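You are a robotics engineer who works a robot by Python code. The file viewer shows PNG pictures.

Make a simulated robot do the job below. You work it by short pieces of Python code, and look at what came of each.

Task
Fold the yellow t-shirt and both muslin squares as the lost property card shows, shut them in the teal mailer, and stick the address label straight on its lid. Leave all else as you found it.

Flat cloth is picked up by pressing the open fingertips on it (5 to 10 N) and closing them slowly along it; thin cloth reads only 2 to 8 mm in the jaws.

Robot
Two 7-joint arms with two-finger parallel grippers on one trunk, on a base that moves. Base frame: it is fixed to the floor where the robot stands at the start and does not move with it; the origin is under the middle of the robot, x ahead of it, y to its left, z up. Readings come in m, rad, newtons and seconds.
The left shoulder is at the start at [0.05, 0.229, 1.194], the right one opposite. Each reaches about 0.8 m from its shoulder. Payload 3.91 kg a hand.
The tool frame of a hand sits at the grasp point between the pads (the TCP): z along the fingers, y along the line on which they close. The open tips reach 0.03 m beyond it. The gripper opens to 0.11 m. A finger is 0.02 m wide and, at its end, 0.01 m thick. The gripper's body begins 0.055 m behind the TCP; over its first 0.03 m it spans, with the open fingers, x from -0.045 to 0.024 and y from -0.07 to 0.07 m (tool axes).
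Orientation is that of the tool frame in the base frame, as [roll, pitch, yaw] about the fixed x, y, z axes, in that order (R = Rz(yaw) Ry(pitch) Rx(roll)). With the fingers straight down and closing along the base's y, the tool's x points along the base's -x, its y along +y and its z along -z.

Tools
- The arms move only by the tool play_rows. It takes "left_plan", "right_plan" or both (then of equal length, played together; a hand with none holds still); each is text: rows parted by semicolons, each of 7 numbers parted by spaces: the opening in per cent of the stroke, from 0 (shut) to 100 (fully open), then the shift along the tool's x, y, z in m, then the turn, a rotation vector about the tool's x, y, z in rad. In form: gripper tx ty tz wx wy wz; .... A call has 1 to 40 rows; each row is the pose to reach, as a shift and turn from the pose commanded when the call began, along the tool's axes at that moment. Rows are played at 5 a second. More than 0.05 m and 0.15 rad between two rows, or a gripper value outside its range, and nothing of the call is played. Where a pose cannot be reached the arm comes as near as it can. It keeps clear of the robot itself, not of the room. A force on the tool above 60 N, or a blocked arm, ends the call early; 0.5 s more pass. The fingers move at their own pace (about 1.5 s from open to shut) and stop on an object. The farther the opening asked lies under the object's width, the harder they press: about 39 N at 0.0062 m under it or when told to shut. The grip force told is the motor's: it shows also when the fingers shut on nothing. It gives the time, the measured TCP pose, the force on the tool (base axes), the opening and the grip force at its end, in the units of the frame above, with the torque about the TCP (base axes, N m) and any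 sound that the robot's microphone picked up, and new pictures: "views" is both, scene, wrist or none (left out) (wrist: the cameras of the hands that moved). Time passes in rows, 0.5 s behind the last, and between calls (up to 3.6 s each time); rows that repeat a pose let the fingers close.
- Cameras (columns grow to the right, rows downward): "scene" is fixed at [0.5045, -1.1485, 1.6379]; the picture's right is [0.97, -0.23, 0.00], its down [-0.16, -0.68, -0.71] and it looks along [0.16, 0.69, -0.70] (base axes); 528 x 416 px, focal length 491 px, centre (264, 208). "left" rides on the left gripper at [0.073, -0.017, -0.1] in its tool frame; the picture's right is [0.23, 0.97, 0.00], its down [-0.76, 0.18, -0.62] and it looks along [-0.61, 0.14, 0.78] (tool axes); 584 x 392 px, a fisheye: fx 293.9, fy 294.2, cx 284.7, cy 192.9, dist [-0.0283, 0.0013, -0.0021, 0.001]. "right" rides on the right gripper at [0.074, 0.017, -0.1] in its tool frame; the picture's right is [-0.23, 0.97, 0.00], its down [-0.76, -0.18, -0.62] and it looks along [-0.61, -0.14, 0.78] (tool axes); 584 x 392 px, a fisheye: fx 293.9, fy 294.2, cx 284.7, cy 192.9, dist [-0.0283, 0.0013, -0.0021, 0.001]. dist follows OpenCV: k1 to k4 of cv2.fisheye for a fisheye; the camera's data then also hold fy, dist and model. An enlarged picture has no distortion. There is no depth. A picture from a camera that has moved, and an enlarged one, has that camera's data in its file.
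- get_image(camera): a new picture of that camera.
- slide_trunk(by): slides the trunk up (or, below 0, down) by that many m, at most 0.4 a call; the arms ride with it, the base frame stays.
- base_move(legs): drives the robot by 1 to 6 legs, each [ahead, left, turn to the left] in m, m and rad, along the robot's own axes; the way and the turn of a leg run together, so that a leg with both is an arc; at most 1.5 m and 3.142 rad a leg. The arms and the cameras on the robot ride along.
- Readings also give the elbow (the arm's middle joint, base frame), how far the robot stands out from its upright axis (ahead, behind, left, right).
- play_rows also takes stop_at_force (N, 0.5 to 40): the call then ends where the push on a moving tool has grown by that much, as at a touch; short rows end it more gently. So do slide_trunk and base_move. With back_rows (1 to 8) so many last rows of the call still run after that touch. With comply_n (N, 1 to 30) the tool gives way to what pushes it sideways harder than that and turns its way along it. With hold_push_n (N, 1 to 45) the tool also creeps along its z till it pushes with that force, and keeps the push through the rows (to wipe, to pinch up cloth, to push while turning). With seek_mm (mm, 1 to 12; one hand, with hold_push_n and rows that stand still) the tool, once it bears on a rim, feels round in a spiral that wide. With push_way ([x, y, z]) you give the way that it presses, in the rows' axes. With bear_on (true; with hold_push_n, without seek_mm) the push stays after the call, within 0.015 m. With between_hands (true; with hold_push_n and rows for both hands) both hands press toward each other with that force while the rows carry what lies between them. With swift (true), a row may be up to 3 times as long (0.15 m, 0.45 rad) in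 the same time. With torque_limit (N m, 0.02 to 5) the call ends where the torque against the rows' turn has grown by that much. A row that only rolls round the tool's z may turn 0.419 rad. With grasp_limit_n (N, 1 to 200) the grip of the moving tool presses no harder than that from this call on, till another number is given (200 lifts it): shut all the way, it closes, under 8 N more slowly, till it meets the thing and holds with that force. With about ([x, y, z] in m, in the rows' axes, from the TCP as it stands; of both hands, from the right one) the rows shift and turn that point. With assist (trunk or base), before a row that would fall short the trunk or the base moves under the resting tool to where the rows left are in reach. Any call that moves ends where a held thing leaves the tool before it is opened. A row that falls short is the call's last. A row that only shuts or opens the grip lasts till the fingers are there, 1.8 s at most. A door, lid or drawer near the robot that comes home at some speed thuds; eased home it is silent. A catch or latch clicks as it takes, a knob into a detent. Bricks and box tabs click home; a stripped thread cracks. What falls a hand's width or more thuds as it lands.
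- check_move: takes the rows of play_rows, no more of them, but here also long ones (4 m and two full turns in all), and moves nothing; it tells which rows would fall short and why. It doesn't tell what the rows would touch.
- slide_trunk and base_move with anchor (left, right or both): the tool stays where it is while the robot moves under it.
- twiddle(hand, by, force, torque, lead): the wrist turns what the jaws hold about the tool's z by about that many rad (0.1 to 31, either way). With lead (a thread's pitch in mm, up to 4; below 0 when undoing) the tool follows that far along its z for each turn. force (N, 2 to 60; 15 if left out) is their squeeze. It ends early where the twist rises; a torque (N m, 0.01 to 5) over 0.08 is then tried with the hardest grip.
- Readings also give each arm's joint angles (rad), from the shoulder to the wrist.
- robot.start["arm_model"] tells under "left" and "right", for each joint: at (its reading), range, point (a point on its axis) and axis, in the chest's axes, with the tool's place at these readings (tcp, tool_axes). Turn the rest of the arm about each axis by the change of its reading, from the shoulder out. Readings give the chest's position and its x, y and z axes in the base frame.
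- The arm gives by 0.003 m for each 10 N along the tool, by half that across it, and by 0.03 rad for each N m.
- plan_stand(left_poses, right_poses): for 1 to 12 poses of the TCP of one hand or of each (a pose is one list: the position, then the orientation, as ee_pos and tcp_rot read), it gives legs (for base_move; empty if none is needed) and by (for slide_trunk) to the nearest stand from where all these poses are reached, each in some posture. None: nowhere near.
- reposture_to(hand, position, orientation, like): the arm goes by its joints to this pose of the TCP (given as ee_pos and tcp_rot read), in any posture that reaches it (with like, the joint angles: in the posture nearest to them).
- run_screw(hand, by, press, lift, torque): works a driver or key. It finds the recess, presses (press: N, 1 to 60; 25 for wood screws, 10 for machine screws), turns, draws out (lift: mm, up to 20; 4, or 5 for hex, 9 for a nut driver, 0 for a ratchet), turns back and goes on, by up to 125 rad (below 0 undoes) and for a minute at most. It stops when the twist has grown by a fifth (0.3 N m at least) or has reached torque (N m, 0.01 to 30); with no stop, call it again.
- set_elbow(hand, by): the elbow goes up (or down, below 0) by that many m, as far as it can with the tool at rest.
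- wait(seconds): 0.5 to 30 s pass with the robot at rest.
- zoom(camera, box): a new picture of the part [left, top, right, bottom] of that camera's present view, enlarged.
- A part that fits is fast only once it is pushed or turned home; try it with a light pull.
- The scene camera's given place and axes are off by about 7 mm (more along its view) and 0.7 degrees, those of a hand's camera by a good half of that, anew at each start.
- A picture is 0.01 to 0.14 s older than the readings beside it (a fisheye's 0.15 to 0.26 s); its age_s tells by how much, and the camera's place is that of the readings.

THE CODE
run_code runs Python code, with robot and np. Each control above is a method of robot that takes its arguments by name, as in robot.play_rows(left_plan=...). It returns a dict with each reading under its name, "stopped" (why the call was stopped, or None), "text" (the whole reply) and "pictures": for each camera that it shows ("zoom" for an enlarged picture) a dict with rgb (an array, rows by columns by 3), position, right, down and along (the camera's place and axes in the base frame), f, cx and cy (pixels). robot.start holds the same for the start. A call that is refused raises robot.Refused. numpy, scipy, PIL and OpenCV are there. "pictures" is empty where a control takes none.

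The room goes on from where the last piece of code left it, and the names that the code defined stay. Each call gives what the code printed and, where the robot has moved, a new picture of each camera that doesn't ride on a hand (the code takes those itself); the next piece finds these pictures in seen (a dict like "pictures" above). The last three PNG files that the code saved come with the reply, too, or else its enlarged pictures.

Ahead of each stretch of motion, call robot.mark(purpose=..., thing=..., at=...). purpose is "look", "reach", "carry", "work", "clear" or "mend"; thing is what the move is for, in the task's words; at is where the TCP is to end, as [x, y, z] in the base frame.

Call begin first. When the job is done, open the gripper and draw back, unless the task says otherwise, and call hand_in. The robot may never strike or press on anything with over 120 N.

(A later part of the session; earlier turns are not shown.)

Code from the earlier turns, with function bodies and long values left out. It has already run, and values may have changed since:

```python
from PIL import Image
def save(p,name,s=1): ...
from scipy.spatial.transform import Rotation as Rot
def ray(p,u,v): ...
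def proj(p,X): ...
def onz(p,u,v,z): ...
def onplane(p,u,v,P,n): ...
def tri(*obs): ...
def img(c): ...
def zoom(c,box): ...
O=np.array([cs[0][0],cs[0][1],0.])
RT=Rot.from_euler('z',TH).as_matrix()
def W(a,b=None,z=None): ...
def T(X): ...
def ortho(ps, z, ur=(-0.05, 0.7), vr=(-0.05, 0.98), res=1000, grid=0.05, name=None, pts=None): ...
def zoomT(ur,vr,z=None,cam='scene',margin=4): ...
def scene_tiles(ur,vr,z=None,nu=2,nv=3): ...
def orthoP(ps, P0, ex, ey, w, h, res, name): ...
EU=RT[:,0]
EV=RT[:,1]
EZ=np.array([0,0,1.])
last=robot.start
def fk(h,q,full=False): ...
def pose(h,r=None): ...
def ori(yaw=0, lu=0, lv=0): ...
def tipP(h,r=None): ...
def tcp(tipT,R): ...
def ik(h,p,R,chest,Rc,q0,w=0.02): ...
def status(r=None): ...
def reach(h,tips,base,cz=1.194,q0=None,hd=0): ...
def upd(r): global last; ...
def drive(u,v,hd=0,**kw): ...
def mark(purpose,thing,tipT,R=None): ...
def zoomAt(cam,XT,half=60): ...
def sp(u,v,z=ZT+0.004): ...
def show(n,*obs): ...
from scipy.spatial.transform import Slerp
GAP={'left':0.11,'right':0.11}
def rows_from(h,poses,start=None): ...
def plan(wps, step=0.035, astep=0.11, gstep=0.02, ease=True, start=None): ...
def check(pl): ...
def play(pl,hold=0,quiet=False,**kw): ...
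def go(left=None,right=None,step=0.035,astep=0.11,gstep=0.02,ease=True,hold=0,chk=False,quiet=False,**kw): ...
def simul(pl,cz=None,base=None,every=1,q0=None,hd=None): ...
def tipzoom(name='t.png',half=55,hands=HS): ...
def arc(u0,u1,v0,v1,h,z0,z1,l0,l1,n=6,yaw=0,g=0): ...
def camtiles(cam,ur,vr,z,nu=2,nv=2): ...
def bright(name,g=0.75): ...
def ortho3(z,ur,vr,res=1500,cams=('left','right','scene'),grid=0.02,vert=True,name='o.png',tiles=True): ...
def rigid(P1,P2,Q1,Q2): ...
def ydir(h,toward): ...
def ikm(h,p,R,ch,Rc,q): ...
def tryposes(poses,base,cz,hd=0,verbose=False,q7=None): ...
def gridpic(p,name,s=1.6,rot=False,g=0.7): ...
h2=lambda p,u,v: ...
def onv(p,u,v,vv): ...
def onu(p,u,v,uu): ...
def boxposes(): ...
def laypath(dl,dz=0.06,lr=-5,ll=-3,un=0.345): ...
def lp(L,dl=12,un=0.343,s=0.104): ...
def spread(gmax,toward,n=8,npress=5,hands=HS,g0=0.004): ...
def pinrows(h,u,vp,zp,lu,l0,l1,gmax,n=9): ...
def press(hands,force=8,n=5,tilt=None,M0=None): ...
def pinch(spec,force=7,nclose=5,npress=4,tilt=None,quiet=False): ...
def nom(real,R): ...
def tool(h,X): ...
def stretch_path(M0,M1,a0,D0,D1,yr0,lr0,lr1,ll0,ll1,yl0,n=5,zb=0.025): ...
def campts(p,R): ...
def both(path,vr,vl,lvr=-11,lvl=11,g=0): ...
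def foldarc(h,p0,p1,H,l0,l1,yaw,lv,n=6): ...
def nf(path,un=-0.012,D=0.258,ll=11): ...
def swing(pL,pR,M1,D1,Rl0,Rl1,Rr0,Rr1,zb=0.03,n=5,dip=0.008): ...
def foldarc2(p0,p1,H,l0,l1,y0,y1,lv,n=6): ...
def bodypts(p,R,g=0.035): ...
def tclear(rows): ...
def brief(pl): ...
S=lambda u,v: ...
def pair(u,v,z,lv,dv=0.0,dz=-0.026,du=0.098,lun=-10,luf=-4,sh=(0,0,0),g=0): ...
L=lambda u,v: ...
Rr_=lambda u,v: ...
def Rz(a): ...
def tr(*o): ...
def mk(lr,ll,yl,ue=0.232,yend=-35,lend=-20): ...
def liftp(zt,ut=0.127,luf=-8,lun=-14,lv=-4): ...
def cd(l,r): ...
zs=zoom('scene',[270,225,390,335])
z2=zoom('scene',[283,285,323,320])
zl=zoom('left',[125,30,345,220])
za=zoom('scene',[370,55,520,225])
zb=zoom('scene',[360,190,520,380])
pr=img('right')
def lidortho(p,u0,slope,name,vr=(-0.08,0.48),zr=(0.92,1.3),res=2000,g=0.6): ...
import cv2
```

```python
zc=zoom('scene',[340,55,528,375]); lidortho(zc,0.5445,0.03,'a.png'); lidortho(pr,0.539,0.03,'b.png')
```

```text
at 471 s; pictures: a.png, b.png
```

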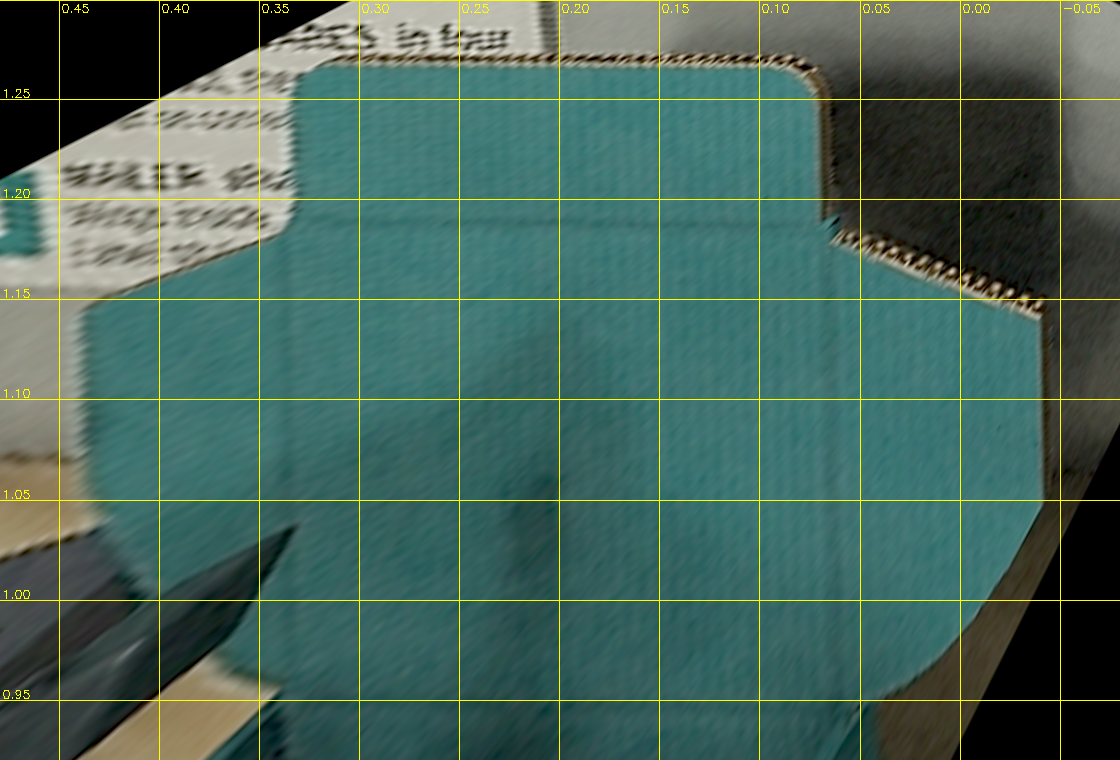

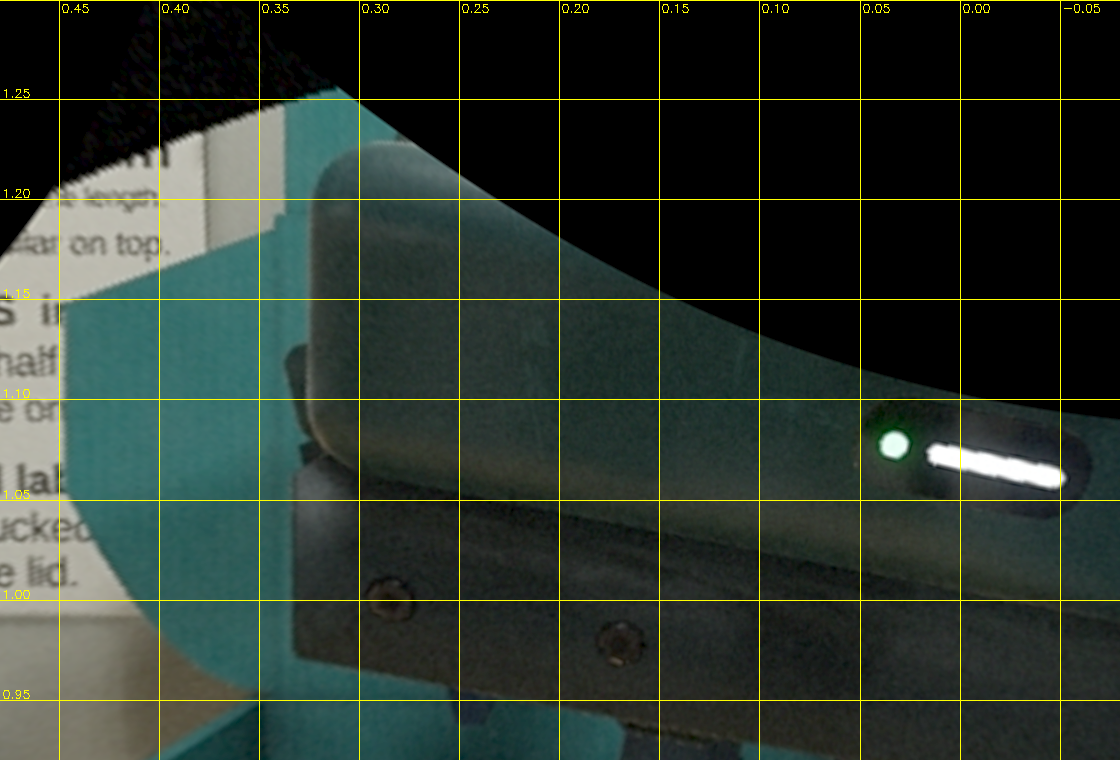

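```python
HU,HZ=0.5455,0.955; VC={1:0.343,-1:0.070}; WD=0.104
def lidax(phi):
    f=np.radians(phi); return np.array([-np.sin(f),0,np.cos(f)]),np.array([-np.cos(f),0,-np.sin(f)])
def wdir(sg,phi,psi):
    er,n=lidax(phi); a=np.radians(psi); return sg*np.cos(a)*np.array([0,1.,0])+np.sin(a)*n
def wingpose(sg,phi,psi,dl,al,g,rho=0.088,s=0.175,past=0.012,back=0.0):
    er,n=lidax(phi); w=wdir(sg,phi,psi); wh=wdir(sg,phi,psi+dl); a=np.radians(al)
    X=np.array([HU,VC[sg],HZ])+s*er+rho*w+back*w
    z=-wh*np.cos(a)-er*np.sin(a); x=er*np.cos(a)-wh*np.sin(a); y=np.cross(z,x)
    return (X+past*z, RT@np.column_stack([x,y,z]), g)
def wingseq(sg,al0=20,dl0=30):
    pre=[wingpose(sg,-2,0,dl0,al0,0.048,back=0.05)]
    ins=[wingpose(sg,-2,0,dl0,al0,0.048)]
    fold=[wingpose(sg,0,15,22,al0+3,0.026),wingpose(sg,2,35,14,al0+10,0.016),wingpose(sg,5,65,8,al0+22,0.012),wingpose(sg,8,95,4,55,0.010)]
    down=[wingpose(sg,25,95,0,62,0),wingpose(sg,40,93,0,69,0),wingpose(sg,55,92,0,75,0)]
    return pre,ins,fold,down
L=wingseq(1); Rw=wingseq(-1)
trL=[((0.405,0.29,1.06),ori(168,-28,12),0.048),((0.44,0.46,1.12),Slerp([0,1],Rot.from_matrix([ori(168,-28,12),L[0][0][1]]))(0.7).as_matrix(),0.048)]
trR=[((0.33,0.03,1.07),ori(-50,-22,-20),0.035),((0.43,-0.06,1.12),Slerp([0,1],Rot.from_matrix([ori(-50,-22,-20),Rw[0][0][1]]))(0.7).as_matrix(),0.048)]
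for part in L: print([np.round(p[0],3).tolist() for p in part])
print(brief(plan({'left':trL+L[0]+L[1],'right':trR+Rw[0]+Rw[1]},step=0.045,astep=0.14)))
```

```text
[[0.557, 0.471, 1.126]]
[[0.557, 0.421, 1.126]]
[[0.529, 0.419, 1.125], [0.497, 0.408, 1.122], [0.46, 0.378, 1.115], [0.442, 0.336, 1.107]]
[[0.402, 0.336, 1.069], [0.376, 0.339, 1.027], [0.363, 0.34, 0.979]]
(20, [('left', 'row 18, 19', 'the arm is stretched', '0.016 m and 0.052')])
at 471 s; pictures: scene
```

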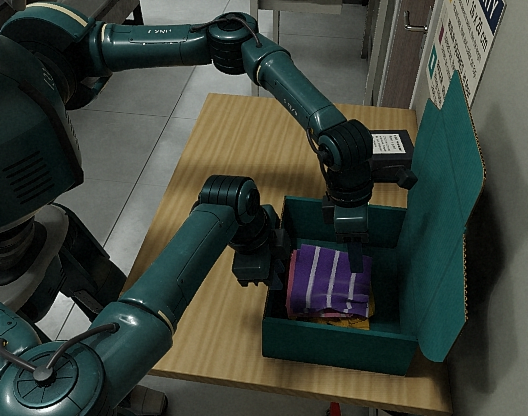

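```python
def wingseq(sg,al0=15,dl0=38):
    k=dict(rho=0.085)
    pre=[wingpose(sg,-2,0,dl0,al0,0.05,back=0.052,**k)]
    ins=[wingpose(sg,-2,0,dl0,al0,0.05,**k)]
    fold=[wingpose(sg,0,15,26,al0+4,0.028,**k),wingpose(sg,2,35,15,al0+13,0.016,**k),wingpose(sg,5,65,8,al0+26,0.012,**k),wingpose(sg,8,95,4,55,0.010,**k)]
    down=[wingpose(sg,25,95,0,62,0,**k),wingpose(sg,40,93,0,69,0,**k),wingpose(sg,55,92,0,75,0,**k)]
    return pre,ins,fold,down
L=wingseq(1); Rw=wingseq(-1)
trL=[((0.405,0.29,1.06),ori(168,-28,12),0.05),((0.46,0.45,1.115),Slerp([0,1],Rot.from_matrix([ori(168,-28,12),L[0][0][1]]))(0.7).as_matrix(),0.05)]
trR=[((0.33,0.04,1.07),ori(-50,-22,-20),0.035),((0.45,-0.045,1.115),Slerp([0,1],Rot.from_matrix([ori(-50,-22,-20),Rw[0][0][1]]))(0.7).as_matrix(),0.05)]
print(brief(plan({'left':trL+L[0]+L[1]+L[2]+L[3],'right':trR+Rw[0]+Rw[1]+Rw[2]+Rw[3]},step=0.05,astep=0.145,gstep=0.05)))
```

```text
(32, [('left', 'row 31, 32', 'joint 5 at its end ', '0.03 m and 0.087')])
at 471 s; pictures: scene
```

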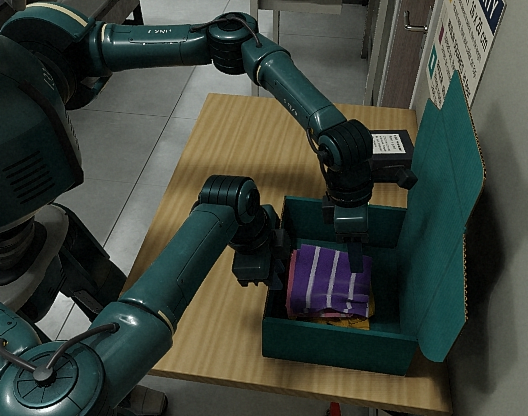

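```python
pl_=plan({'left':trL+L[0],'right':trR+Rw[0]},step=0.04,astep=0.13)
# clearance of fingertips and cameras from the lid plane on the way
for h in pl_:
    worst=[]
    for p,R,g in pl_[h]:
        for loc in [(0,g/2+0.01,0.03),(0,-g/2-0.01,0.03),(0.11,0,-0.08),(0.11,0,-0.125),(0.024,0.07,-0.055),(0.024,-0.07,-0.055),(-0.045,0.07,-0.055),(-0.045,-0.07,-0.055)]:
            X=T(p+R@np.array(loc))
            if -0.045<X[1]<0.458: worst.append((round(X[0],3),round(X[1],3),round(X[2],3)))
    print(h,max(worst),min(w[2] for w in worst))
print(brief(pl_))
```

```text
left (np.float64(0.531), np.float64(0.449), np.float64(1.128)) 1.002
right (np.float64(0.531), np.float64(-0.036), np.float64(1.128)) 1.001
(21, 'every row is in reach')
at 471 s; pictures: scene
```

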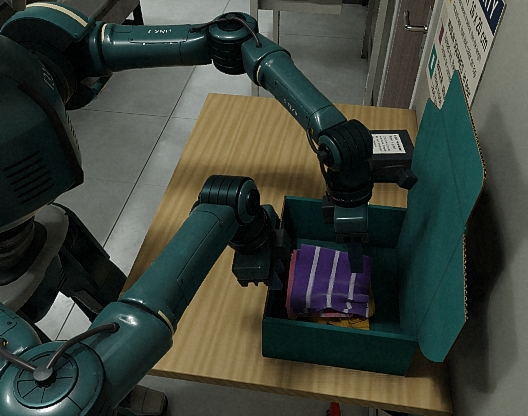

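```python
mark('reach','teal mailer wings',L[1][0][0],L[1][0][1])
play(pl_)
pl=img('left'); pr=img('right'); gridpic(pl,'a.png',1.7,g=0.6); gridpic(pr,'b.png',1.7,g=0.6)
```

```text
left joints allow a turn about the tool's z of: [1.571, -4.538]
right joints allow a turn about the tool's z of: [4.712, -1.92]
left tip [0.5573 0.4707 1.1277] z [ 0.58 -0.76 -0.28] x [ 0.19 -0.2   0.96] gap 0.0493 grip 0.0 F [ 1.1 -0.9  0.1] 
    q [ 1.42  0.64 -1.18  0.41 -0.63  1.19 -1.42] elb [0.143 0.544 1.193]
right tip [ 0.5582 -0.0577  1.1274] z [ 0.58  0.76 -0.28] x [0.19 0.21 0.96] gap 0.05 grip 0.0 F [1.8 0.5 4.1] 
    q [ 1.28  0.65 -1.04  0.92 -0.92  0.84 -1.09] elb [ 0.132 -0.258  1.16 ]
base [-0.1659  0.1472] -0.1 chest z 1.2248 t 475.3 stopped None
at 475 s; pictures: scene, a.png, b.png
```

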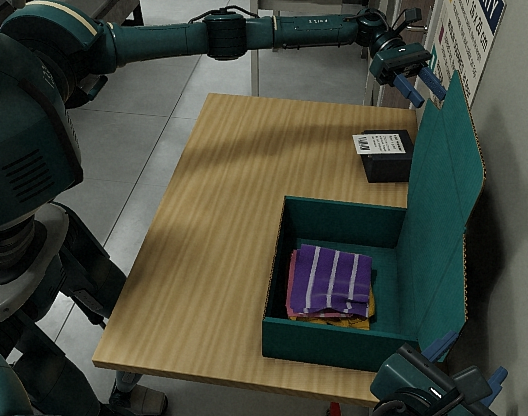

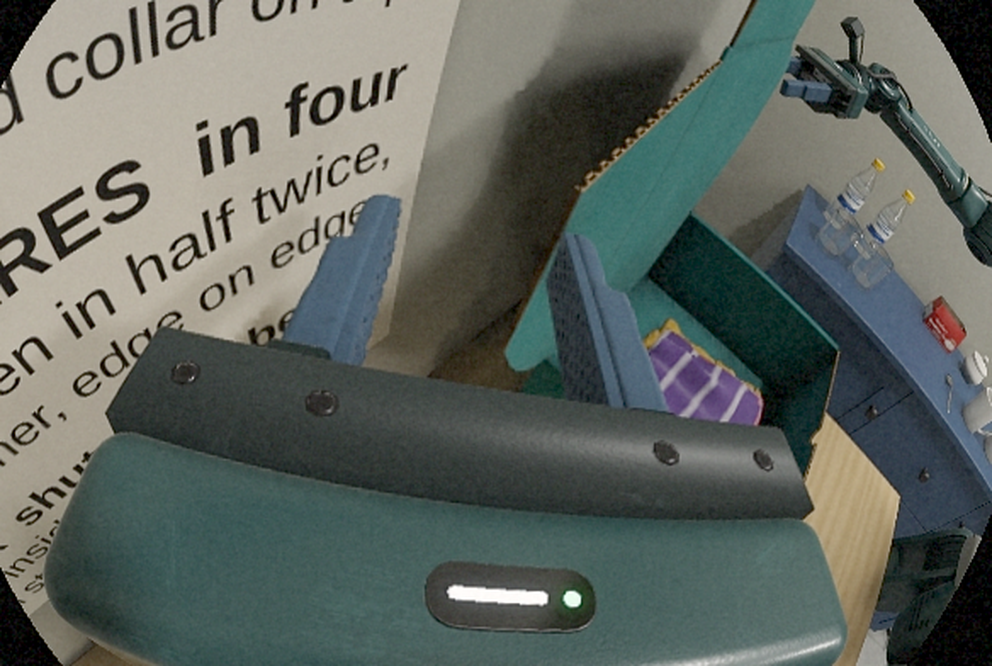

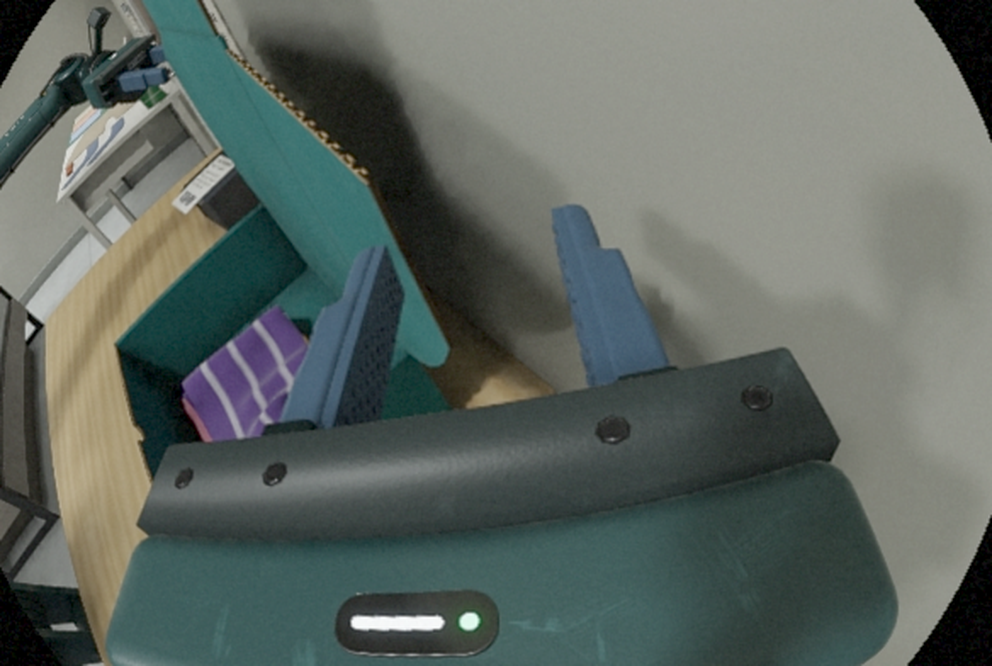

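```python
er,n_=lidax(-2)
def lp(sg,rho,s): return W(np.array([HU,VC[sg],HZ])+s*er+rho*wdir(sg,-2,0))
for sg,p,obs in [(1,pl,[(581,190),(724,58),(507,347)]),(-1,pr,[(368,179),(228,50),(447,347)])]:
    for (rho,s),o in zip([(WD,0.196),(0,0.234),(WD,0.1)],obs):
        print(sg,T(lp(sg,rho,s)),(proj(p,lp(sg,rho,s))*1.7).round(0),o, onv(p,o[0]/1.7,o[1]/1.7,T(lp(sg,rho,s))[1]))
zs1=zoom('scene',[385,55,475,135]); zs2=zoom('scene',[400,270,520,400]); gridpic(zs1,'a.png',2.2,g=0.6); gridpic(zs2,'b.png',2.2,g=0.6)
```

```text
1 [0.5523 0.447  1.1509] [566. 185.] (581, 190) [0.5474 0.447  1.1526]
1 [0.5537 0.343  1.1889] [717.  51.] (724, 58) [0.5495 0.343  1.1876]
1 [0.549  0.447  1.0549] [492. 357.] (507, 347) [0.5451 0.447  1.0684]
-1 [ 0.5523 -0.034   1.1509] [397. 182.] (368, 179) [ 0.5447 -0.034   1.158 ]
-1 [0.5537 0.07   1.1889] [248.  48.] (228, 50) [0.5459 0.07   1.1934]
-1 [ 0.549  -0.034   1.0549] [472. 354.] (447, 347) [ 0.5407 -0.034   1.0716]
at 475 s; pictures: a.png, b.png
```

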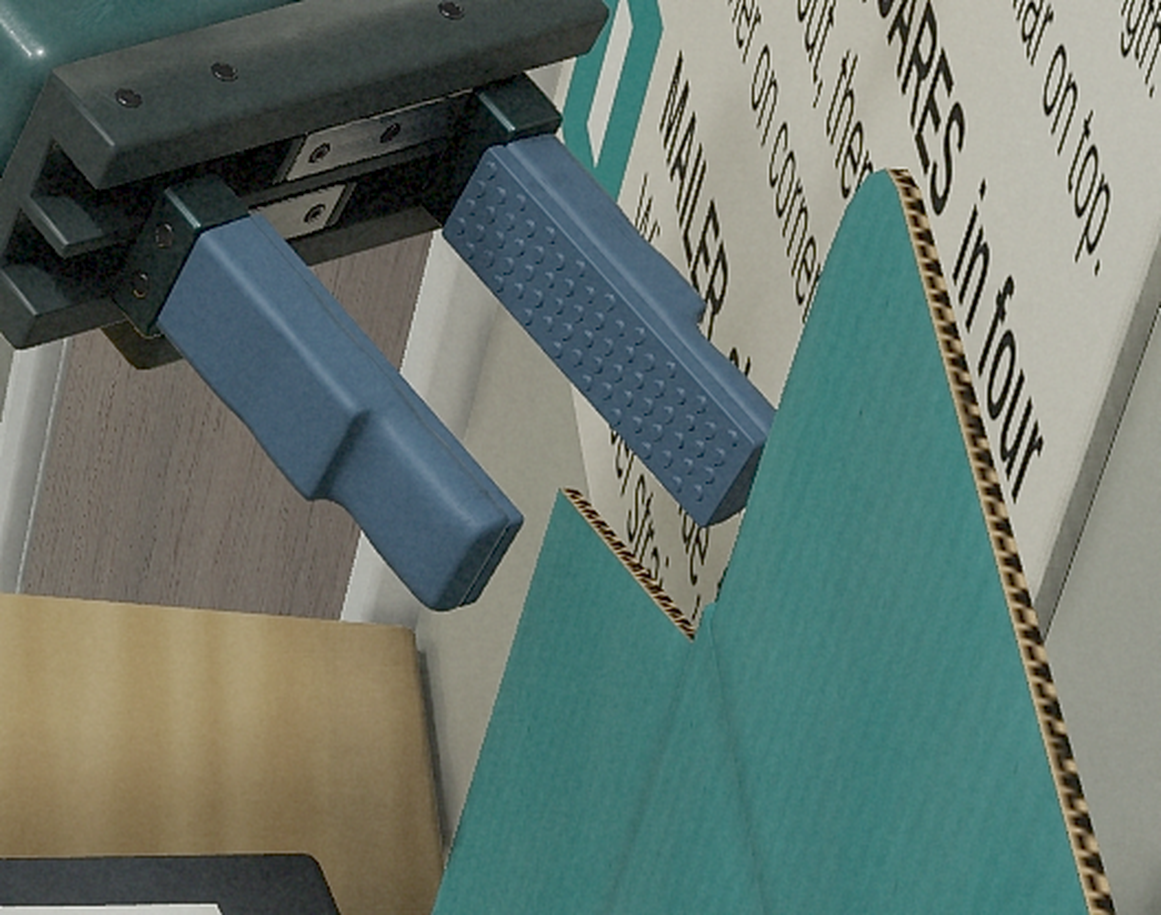

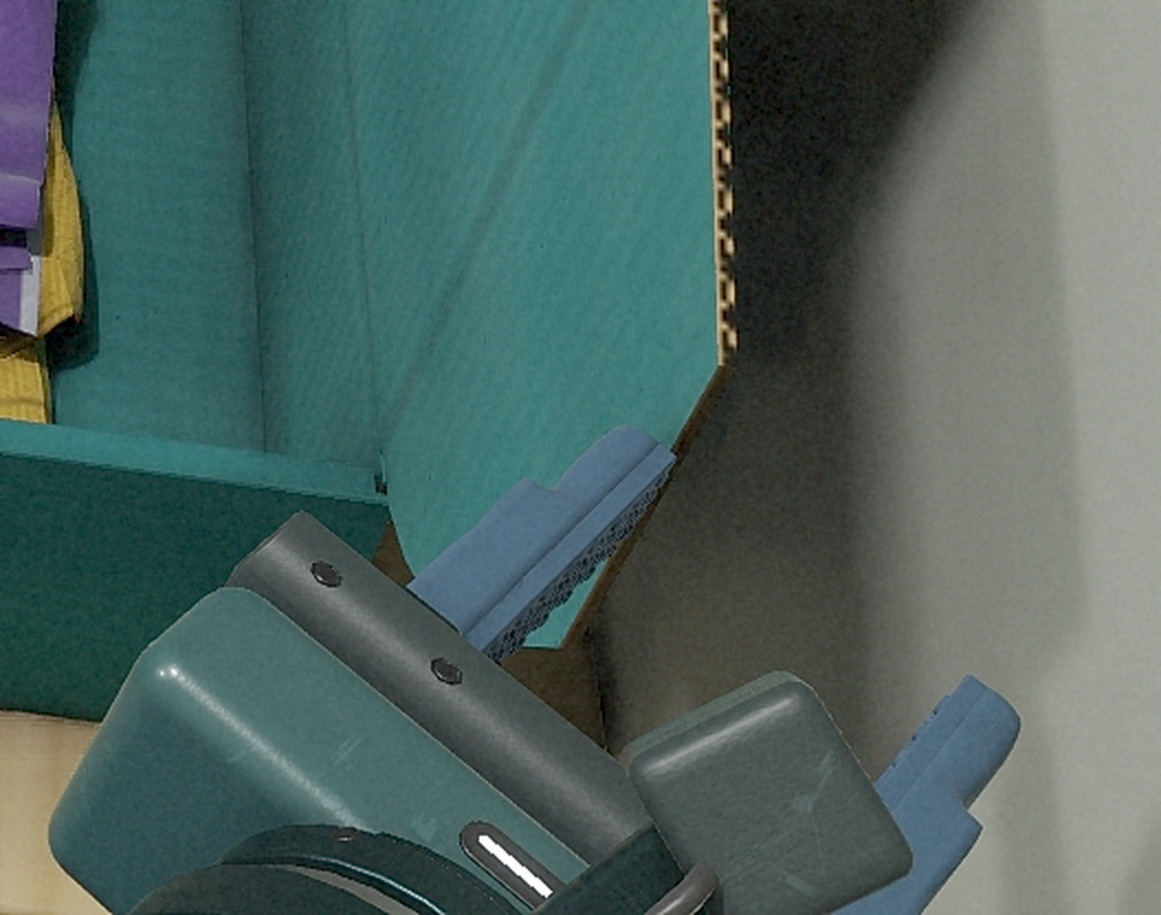

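```python
def fingc(h,sy,g=None,x=0.009):
    p,R=pose(h); g=GAP[h] if g is None else g; return T(p+0.03*R[:,2]+sy*g/2*R[:,1]+x*R[:,0])
for sy in (1,-1): print('L',sy,fingc('left',sy),(proj(pl,W(fingc('left',sy)))*1.7).round(),(proj(zs1,W(fingc('left',sy)))*2.2).round())
for sy in (1,-1): print('R',sy,fingc('right',sy),(proj(pr,W(fingc('right',sy)))*1.7).round(),(proj(zs2,W(fingc('right',sy)))*2.2).round())
f=tr((zs1,522/2.2,520/2.2),(pl,567/1.7,235/1.7)); c=tr((zs1,567/2.2,489/2.2),(pl,581/1.7,190/1.7)); nt=tr((zs1,692/2.2,634/2.2),(pl,724/1.7,58/1.7))
o=fingc('left',1)-f; print('L finger',f,'off',o,'corner',c+o,'notch',nt+o)
f=tr((zs2,676/2.2,456/2.2),(pr,384/1.7,246/1.7)); c=tr((zs2,727/2.2,364/2.2),(pr,368/1.7,179/1.7))
o=fingc('right',-1)-f; print('R finger',f,'off',o,'corner',c+o)
```

```text
L 1 [0.5393 0.4535 1.137 ] [572. 251.] [466. 481.]
L -1 [0.5787 0.4842 1.1357] [406. 217.] [690. 408.]
R 1 [ 0.5797 -0.0711  1.1354] [559. 212.] [926. 574.]
R -1 [ 0.5402 -0.0404  1.1367] [394. 247.] [648. 374.]
L finger [0.5466 0.4458 1.1348] off [-0.0073  0.0077  0.0022] corner [0.5438 0.4453 1.1485] notch [0.5435 0.3428 1.1881]
R finger [ 0.5285 -0.0804  1.1739] off [ 0.0117  0.04   -0.0372] corner [ 0.5481 -0.0261  1.1418]
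at 475 s; pictures: none, as the robot has not moved
```

```python
HU=0.5395
L=wingseq(1); Rw=wingseq(-1)
F0={h:np.array(last[h+'_ft_force']) for h in ('left','right')}
preL=wingpose(1,-2,0,38,15,0.05,back=0.035,rho=0.085); preR=wingpose(-1,-2,0,38,15,0.05,back=0.035,rho=0.085)
pl_=plan({'left':[preL]+L[1]+L[2][:2],'right':[preR]+Rw[1]+Rw[2][:2]},step=0.014,astep=0.07,gstep=0.008); print(brief(pl_))
mark('work','teal mailer wings',L[2][-1][0],L[2][-1][1])
play(pl_)
pl=img('left'); pr=img('right'); gridpic(pl,'a.png',1.7,g=0.6); gridpic(pr,'b.png',1.7,g=0.6)
```

```text
(11, 'every row is in reach')
left joints allow a turn about the tool's z of: [2.443, -4.538]
right joints allow a turn about the tool's z of: [2.967, -3.142]
stopped in row 11 (right hand): the held thing left the tool; the commanded pose is now the measured one
left tip [0.4931 0.4079 1.1222] z [ 0.7  -0.57 -0.44] x [ 0.32 -0.3   0.9 ] gap 0.015 grip 1.8 F [1.2 0.4 0. ] 
    q [ 1.59  1.05 -1.62  1.46 -1.03  0.5  -0.62] elb [0.057 0.633 1.226]
right tip [0.4923 0.0058 1.122 ] z [ 0.7   0.57 -0.44] x [0.32 0.3  0.9 ] gap 0.015 grip 2.4 F [ 1.7 -1.7  2.5] 
    q [ 1.64  0.85 -1.68  1.59 -1.64  0.4   0.1 ] elb [ 0.103 -0.304  1.237]
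base [-0.1659  0.1472] -0.1 chest z 1.2235 t 478.4 stopped stopped in row 11 (right hand): the held thing left the tool; the commanded pose is now the measured one
at 478 s; pictures: scene, a.png, b.png
```

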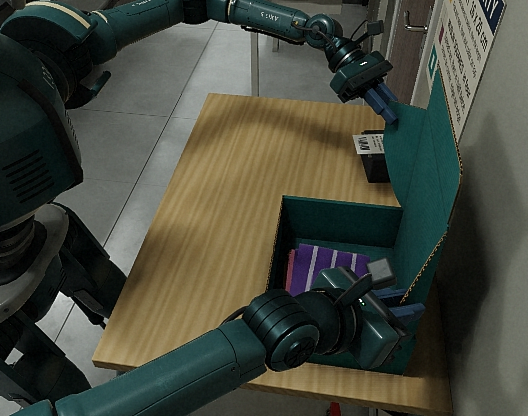

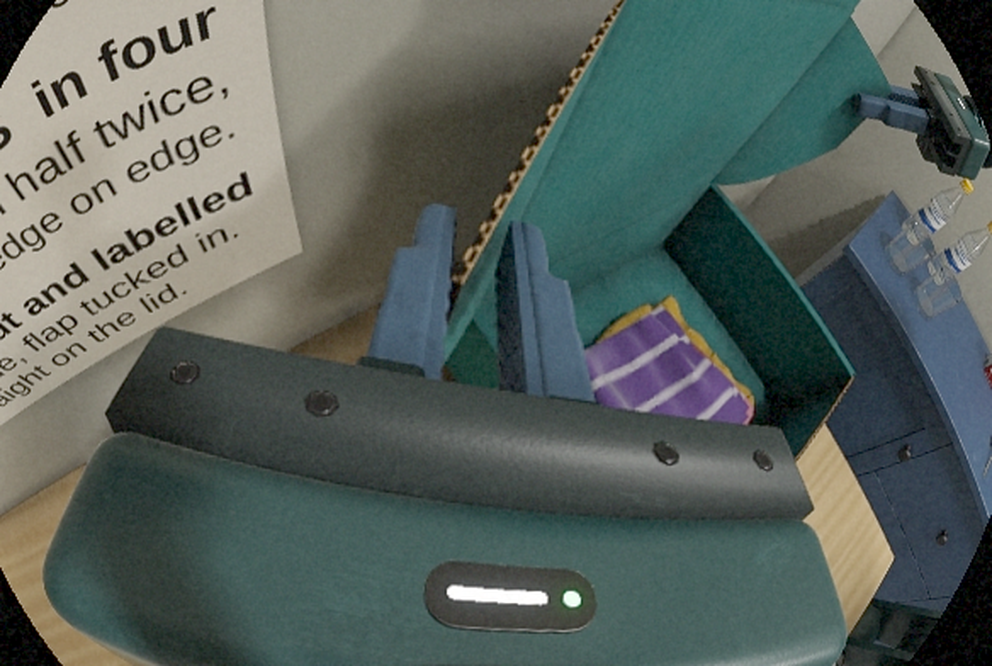

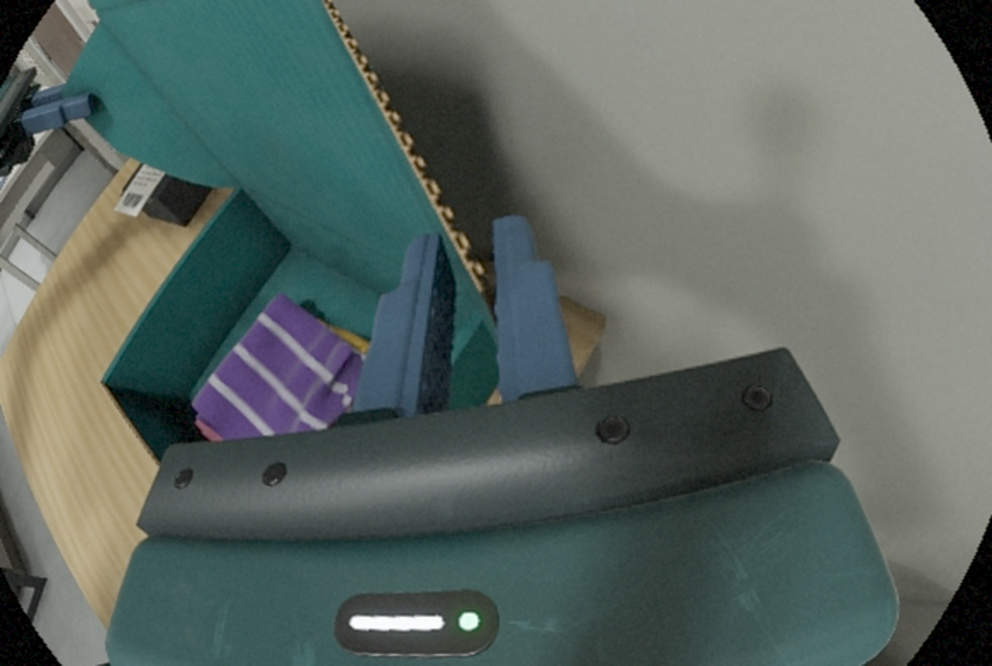

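```python
zc=zoom('scene',[250,55,500,390]); gridpic(zc,'a.png',2.2,g=0.6)
zs1=zoom('scene',[360,55,480,215]); gridpic(zs1,'b.png',2.2,g=0.6)
print(last['left_moment'],last['right_moment'])
```

```text
[0.04, 0.01, -0.04] [-0.05, 0.49, 0.17]
at 478 s; pictures: a.png, b.png
```

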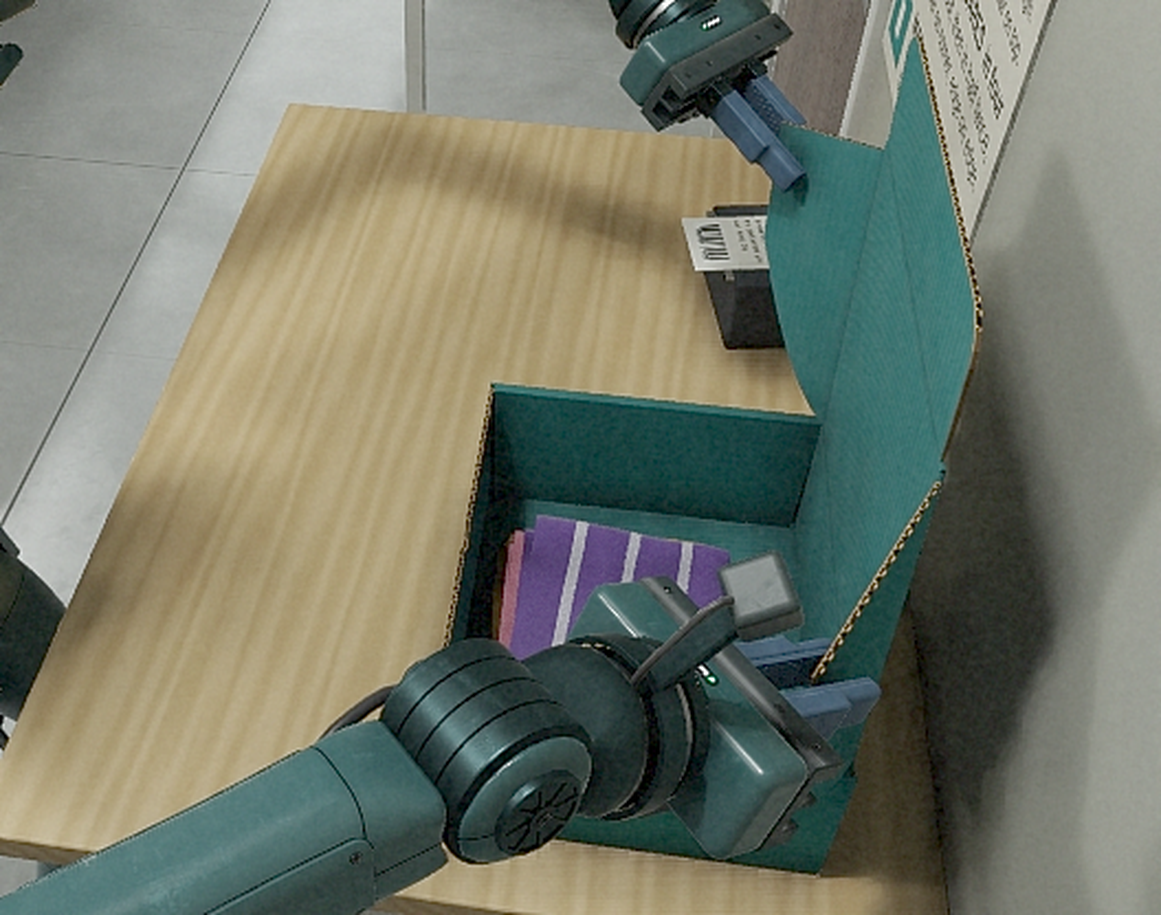

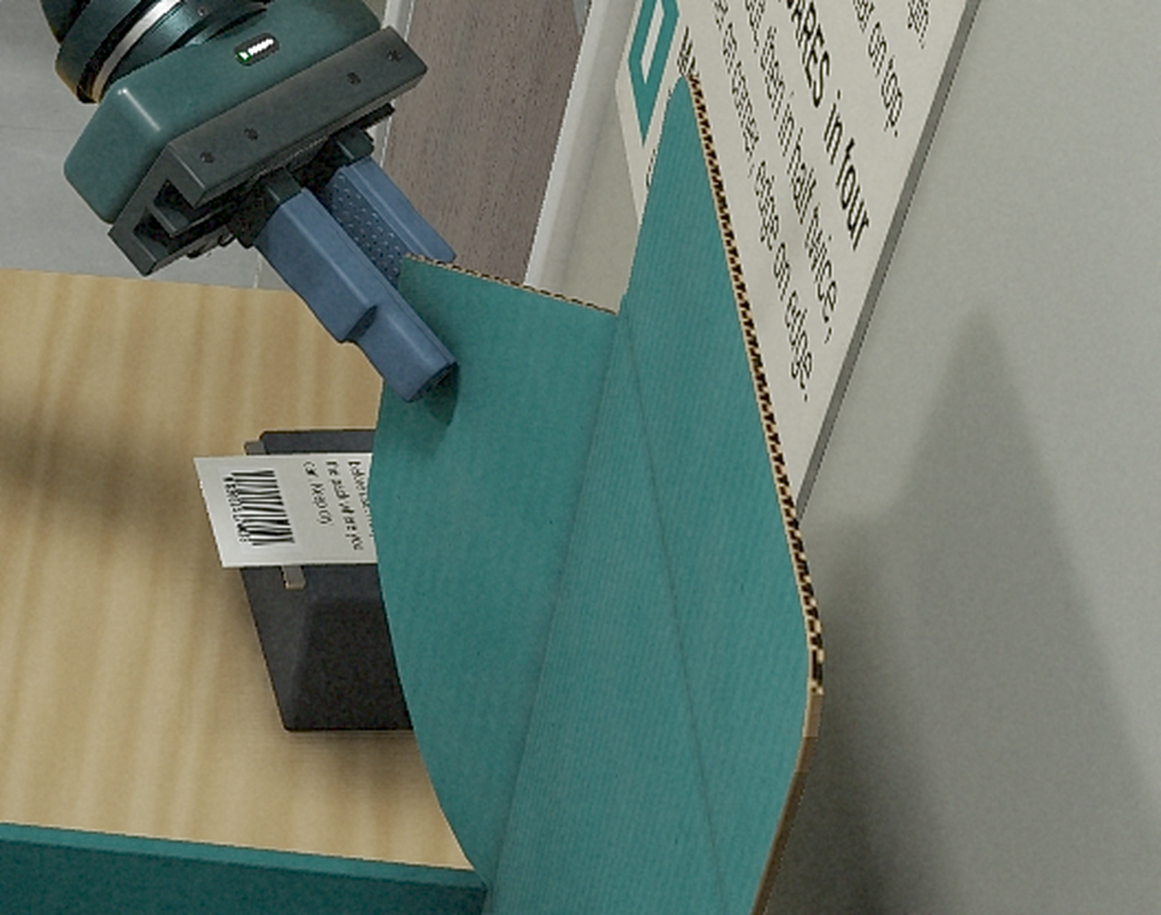

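```python
for n,a in [('front-left rim',(493,384)),('back-left rim',(822,421))]: print(n,T(onz(zc,a[0]/2.2,a[1]/2.2,0.949)))
print('back right foot',T(onz(zc,820/2.2,876/2.2,0.8325)),'was',T(onz(zb,566/2.2,895/2.2,0.8325)))
print('back-left rim was',T(onz(zb,577/2.2,92/2.2,0.949)))
nl=onv(zs1,617/2.2,313/2.2,0.338); nr=onv(zc,942/2.2,478/2.2,0.0615); print('notches',nl,nr)
cl=T(onz(zs1,407/2.2,257/2.2,1.142)); cr=T(onz(zc,815/2.2,680/2.2,1.142)); print('corners',cl,cr)
print('left cam lid corner',onv(pl,921/1.7,0,0.07))
```

```text
front-left rim [0.2977 0.3478 0.949 ]
back-left rim [0.5397 0.3427 0.949 ]
back right foot [0.5444 0.0477 0.8325] was [0.5468 0.0477 0.8325]
back-left rim was [0.5455 0.3435 0.949 ]
notches [0.5302 0.338  1.1834] [0.5309 0.0615 1.187 ]
corners [0.4811 0.4273 1.142 ] [ 0.4778 -0.026   1.142 ]
left cam lid corner [0.4956 0.07   1.2372]
at 478 s; pictures: none, as the robot has not moved
```

```python
HU=0.536
k=dict(rho=0.085)
def seq2(sg): return [wingpose(sg,3,45,12,33,0.0115,**k),wingpose(sg,4,62,8,41,0.008,**k),wingpose(sg,6,80,7,49,0.008,**k),wingpose(sg,8,97,6,55,0.008,**k)]
pl_=plan({'left':seq2(1),'right':seq2(-1)},step=0.014,astep=0.08)
for h in pl_: pl_[h]=[(p,R,0.0115 if i<3 else 0.008) for i,(p,R,g) in enumerate(pl_[h])]
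b=brief(pl_); print(b)
if b[1]=='every row is in reach':
    mark('work','teal mailer wings',seq2(1)[-1][0],seq2(1)[-1][1]); play(pl_)
    print(last['left_moment'],last['right_moment'])
    pl=img('left'); pr=img('right'); gridpic(pl,'a.png',1.7,g=0.6); gridpic(pr,'b.png',1.7,g=0.6)
    zc=zoom('scene',[250,55,500,390]); gridpic(zc,'c.png',2.2,g=0.6)
```

```text
(14, 'every row is in reach')
left joints allow a turn about the tool's z of: [3.84, -2.443]
right joints allow a turn about the tool's z of: [2.967, -4.538]
stopped in row 6 (left hand): the held thing left the tool; the commanded pose is now the measured one
left tip [0.4611 0.3837 1.1175] z [ 0.75 -0.3  -0.59] x [ 0.54 -0.24  0.81] gap 0.0088 grip 0.8 F [0.5 0.6 0.7] 
    q [ 1.92  1.02 -1.95  1.77 -1.89  0.6   0.58] elb [0.056 0.628 1.277]
right tip [0.4614 0.0294 1.118 ] z [ 0.76  0.3  -0.58] x [0.54 0.24 0.81] gap 0.008 grip 1.6 F [ 1.2 -2.1  1.3] 
    q [ 1.72  0.75 -1.68  1.78 -2.19  0.84  0.92] elb [ 0.121 -0.281  1.255]
base [-0.1659  0.1472] -0.1 chest z 1.2227 t 480.1 stopped stopped in row 6 (left hand): the held thing left the tool; the commanded pose is now the measured one
[0.05, -0.06, 0.11] [0.06, 0.32, 0.02]
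at 480 s; pictures: scene, a.png, b.png, c.png
```

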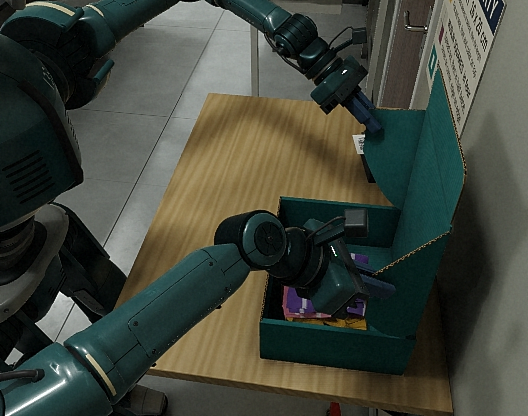

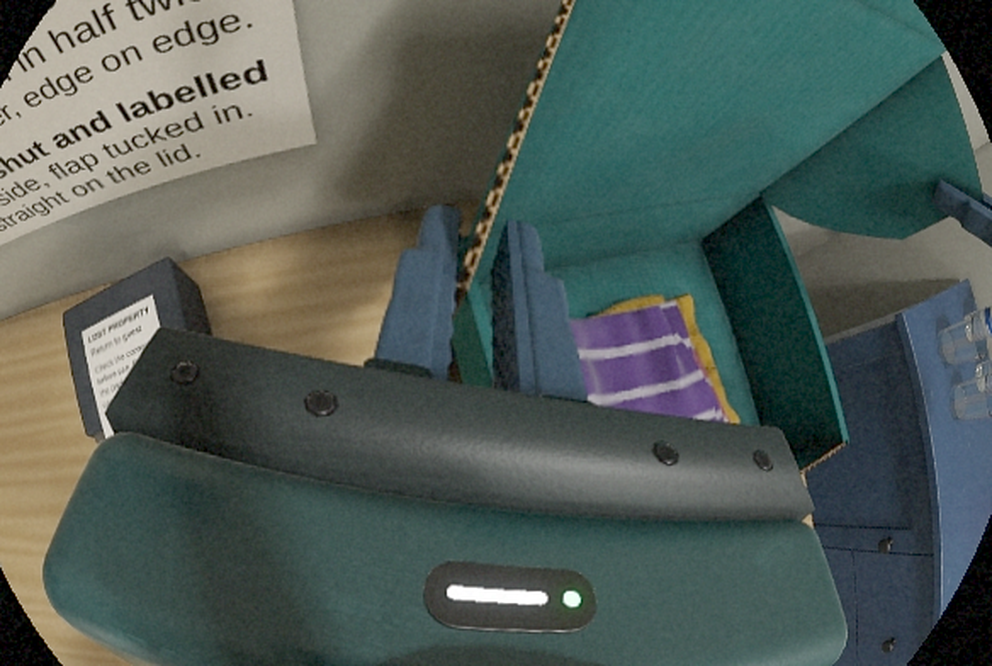

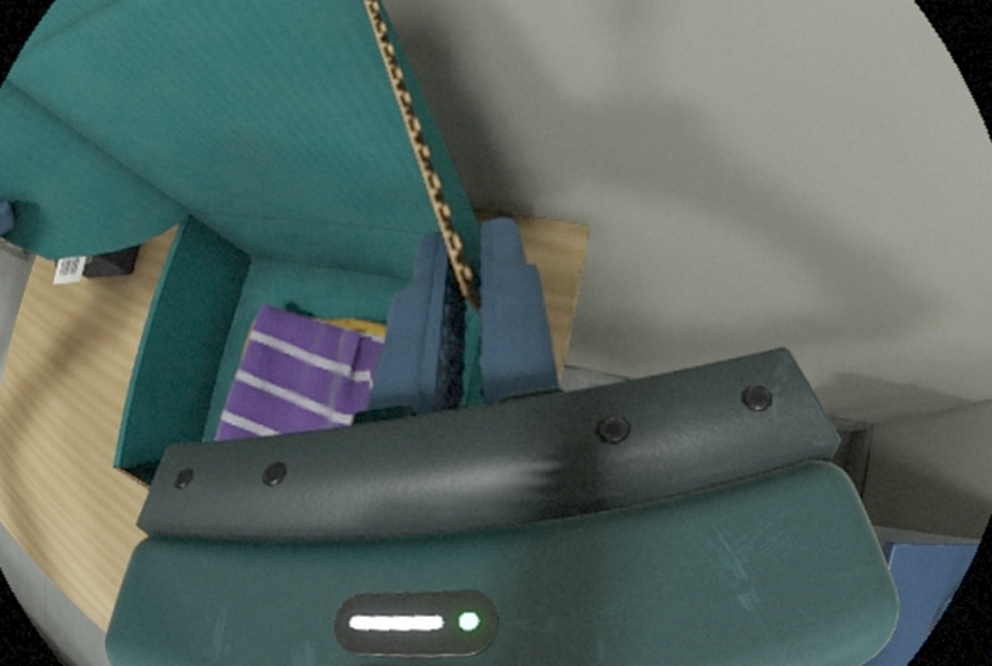

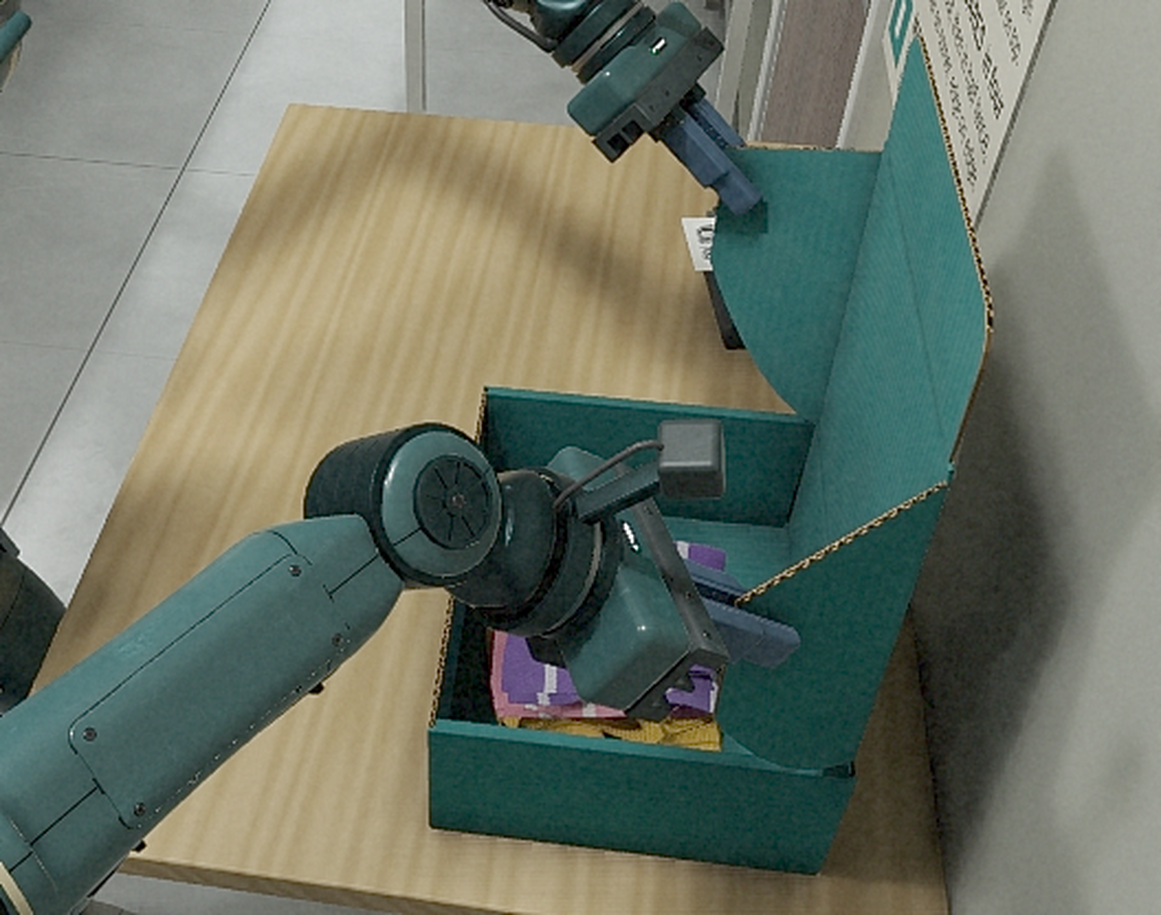

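```python
for n,a in [('front-left rim',(485,388)),('back-left rim',(813,421)),('front-right rim',(429,727)),('back-right rim',(853,775))]: print(n,T(onz(zc,a[0]/2.2,a[1]/2.2,0.949)))
print('back right foot',T(onz(zc,817/2.2,874/2.2,0.8325)),'front right foot',T(onz(zc,429/2.2,828/2.2,0.8325)))
nl=onv(zc,881/2.2,151/2.2,0.337); nr=onv(zc,947/2.2,485/2.2,0.0615); print('notches',nl,nr)
cr=T(onz(zc,736/2.2,603/2.2,1.143)); print('corner R',cr)
for h,sg in (('left',1),('right',-1)):
    p,R=pose(h); R=RT.T@R; print(h,'hand psi',np.degrees(np.arctan2(abs(R[1,1]),abs(R[0,1]))))
```

```text
front-left rim [0.2923 0.3426 0.949 ]
back-left rim [0.5332 0.3418 0.949 ]
front-right rim [0.2942 0.0473 0.949 ]
back-right rim [0.5405 0.0505 0.949 ]
back right foot [0.5426 0.0488 0.8325] front right foot [0.2938 0.0452 0.8325]
notches [0.5285 0.337  1.1829] [0.5342 0.0615 1.1828]
corner R [0.4438 0.011  1.143 ]
left hand psi 67.4824397738822
right hand psi 67.78678074755445
at 480 s; pictures: none, as the robot has not moved
```

```python
HU=0.532; VC={1:0.345,-1:0.069}
def seq3(sg): return [wingpose(sg,2,70,0,41,0,**k),wingpose(sg,4,85,0,48,0,**k),wingpose(sg,6,101,0,55,0,**k)]
pl_=plan({'left':seq3(1),'right':seq3(-1)},step=0.011,astep=0.07)
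for h in pl_: pl_[h]=[(p,R,0.0) for i,(p,R,g) in enumerate(pl_[h])]
b=brief(pl_); print(b)
if b[1]=='every row is in reach':
    mark('work','teal mailer wings',seq3(1)[-1][0],seq3(1)[-1][1]); play(pl_,grasp_limit_n=6)
    print(last['left_moment'],last['right_moment'])
    pl=img('left'); pr=img('right'); gridpic(pl,'a.png',1.7,g=0.6); gridpic(pr,'b.png',1.7,g=0.6)
    zc=zoom('scene',[250,55,500,390]); gridpic(zc,'c.png',2.2,g=0.6)
```

```text
(11, 'every row is in reach')
left joints allow a turn about the tool's z of: [4.538, -1.745]
right joints allow a turn about the tool's z of: [1.92, -4.538]
left tip [0.4377 0.3301 1.1124] z [ 0.65  0.11 -0.75] x [0.74 0.15 0.66] gap 0.0032 grip 6.9 F [-0.5 -1.9  1.1] 
    q [ 1.97  0.66 -1.92  1.76 -1.99  1.21  1.39] elb [0.124 0.55  1.315]
right tip [0.4381 0.0839 1.112 ] z [ 0.65 -0.11 -0.75] x [ 0.74 -0.15  0.66] gap 0.0032 grip 7.2 F [-1.  -0.1  2.5] 
    q [ 1.78  0.34 -1.67  1.58 -2.09  1.44  1.48] elb [ 0.176 -0.169  1.282]
base [-0.1659  0.1472] -0.1 chest z 1.2224 t 483.3 stopped None
[0.12, -0.18, -0.06] [-0.03, 0.02, 0.1]
at 483 s; pictures: scene, a.png, b.png, c.png
```

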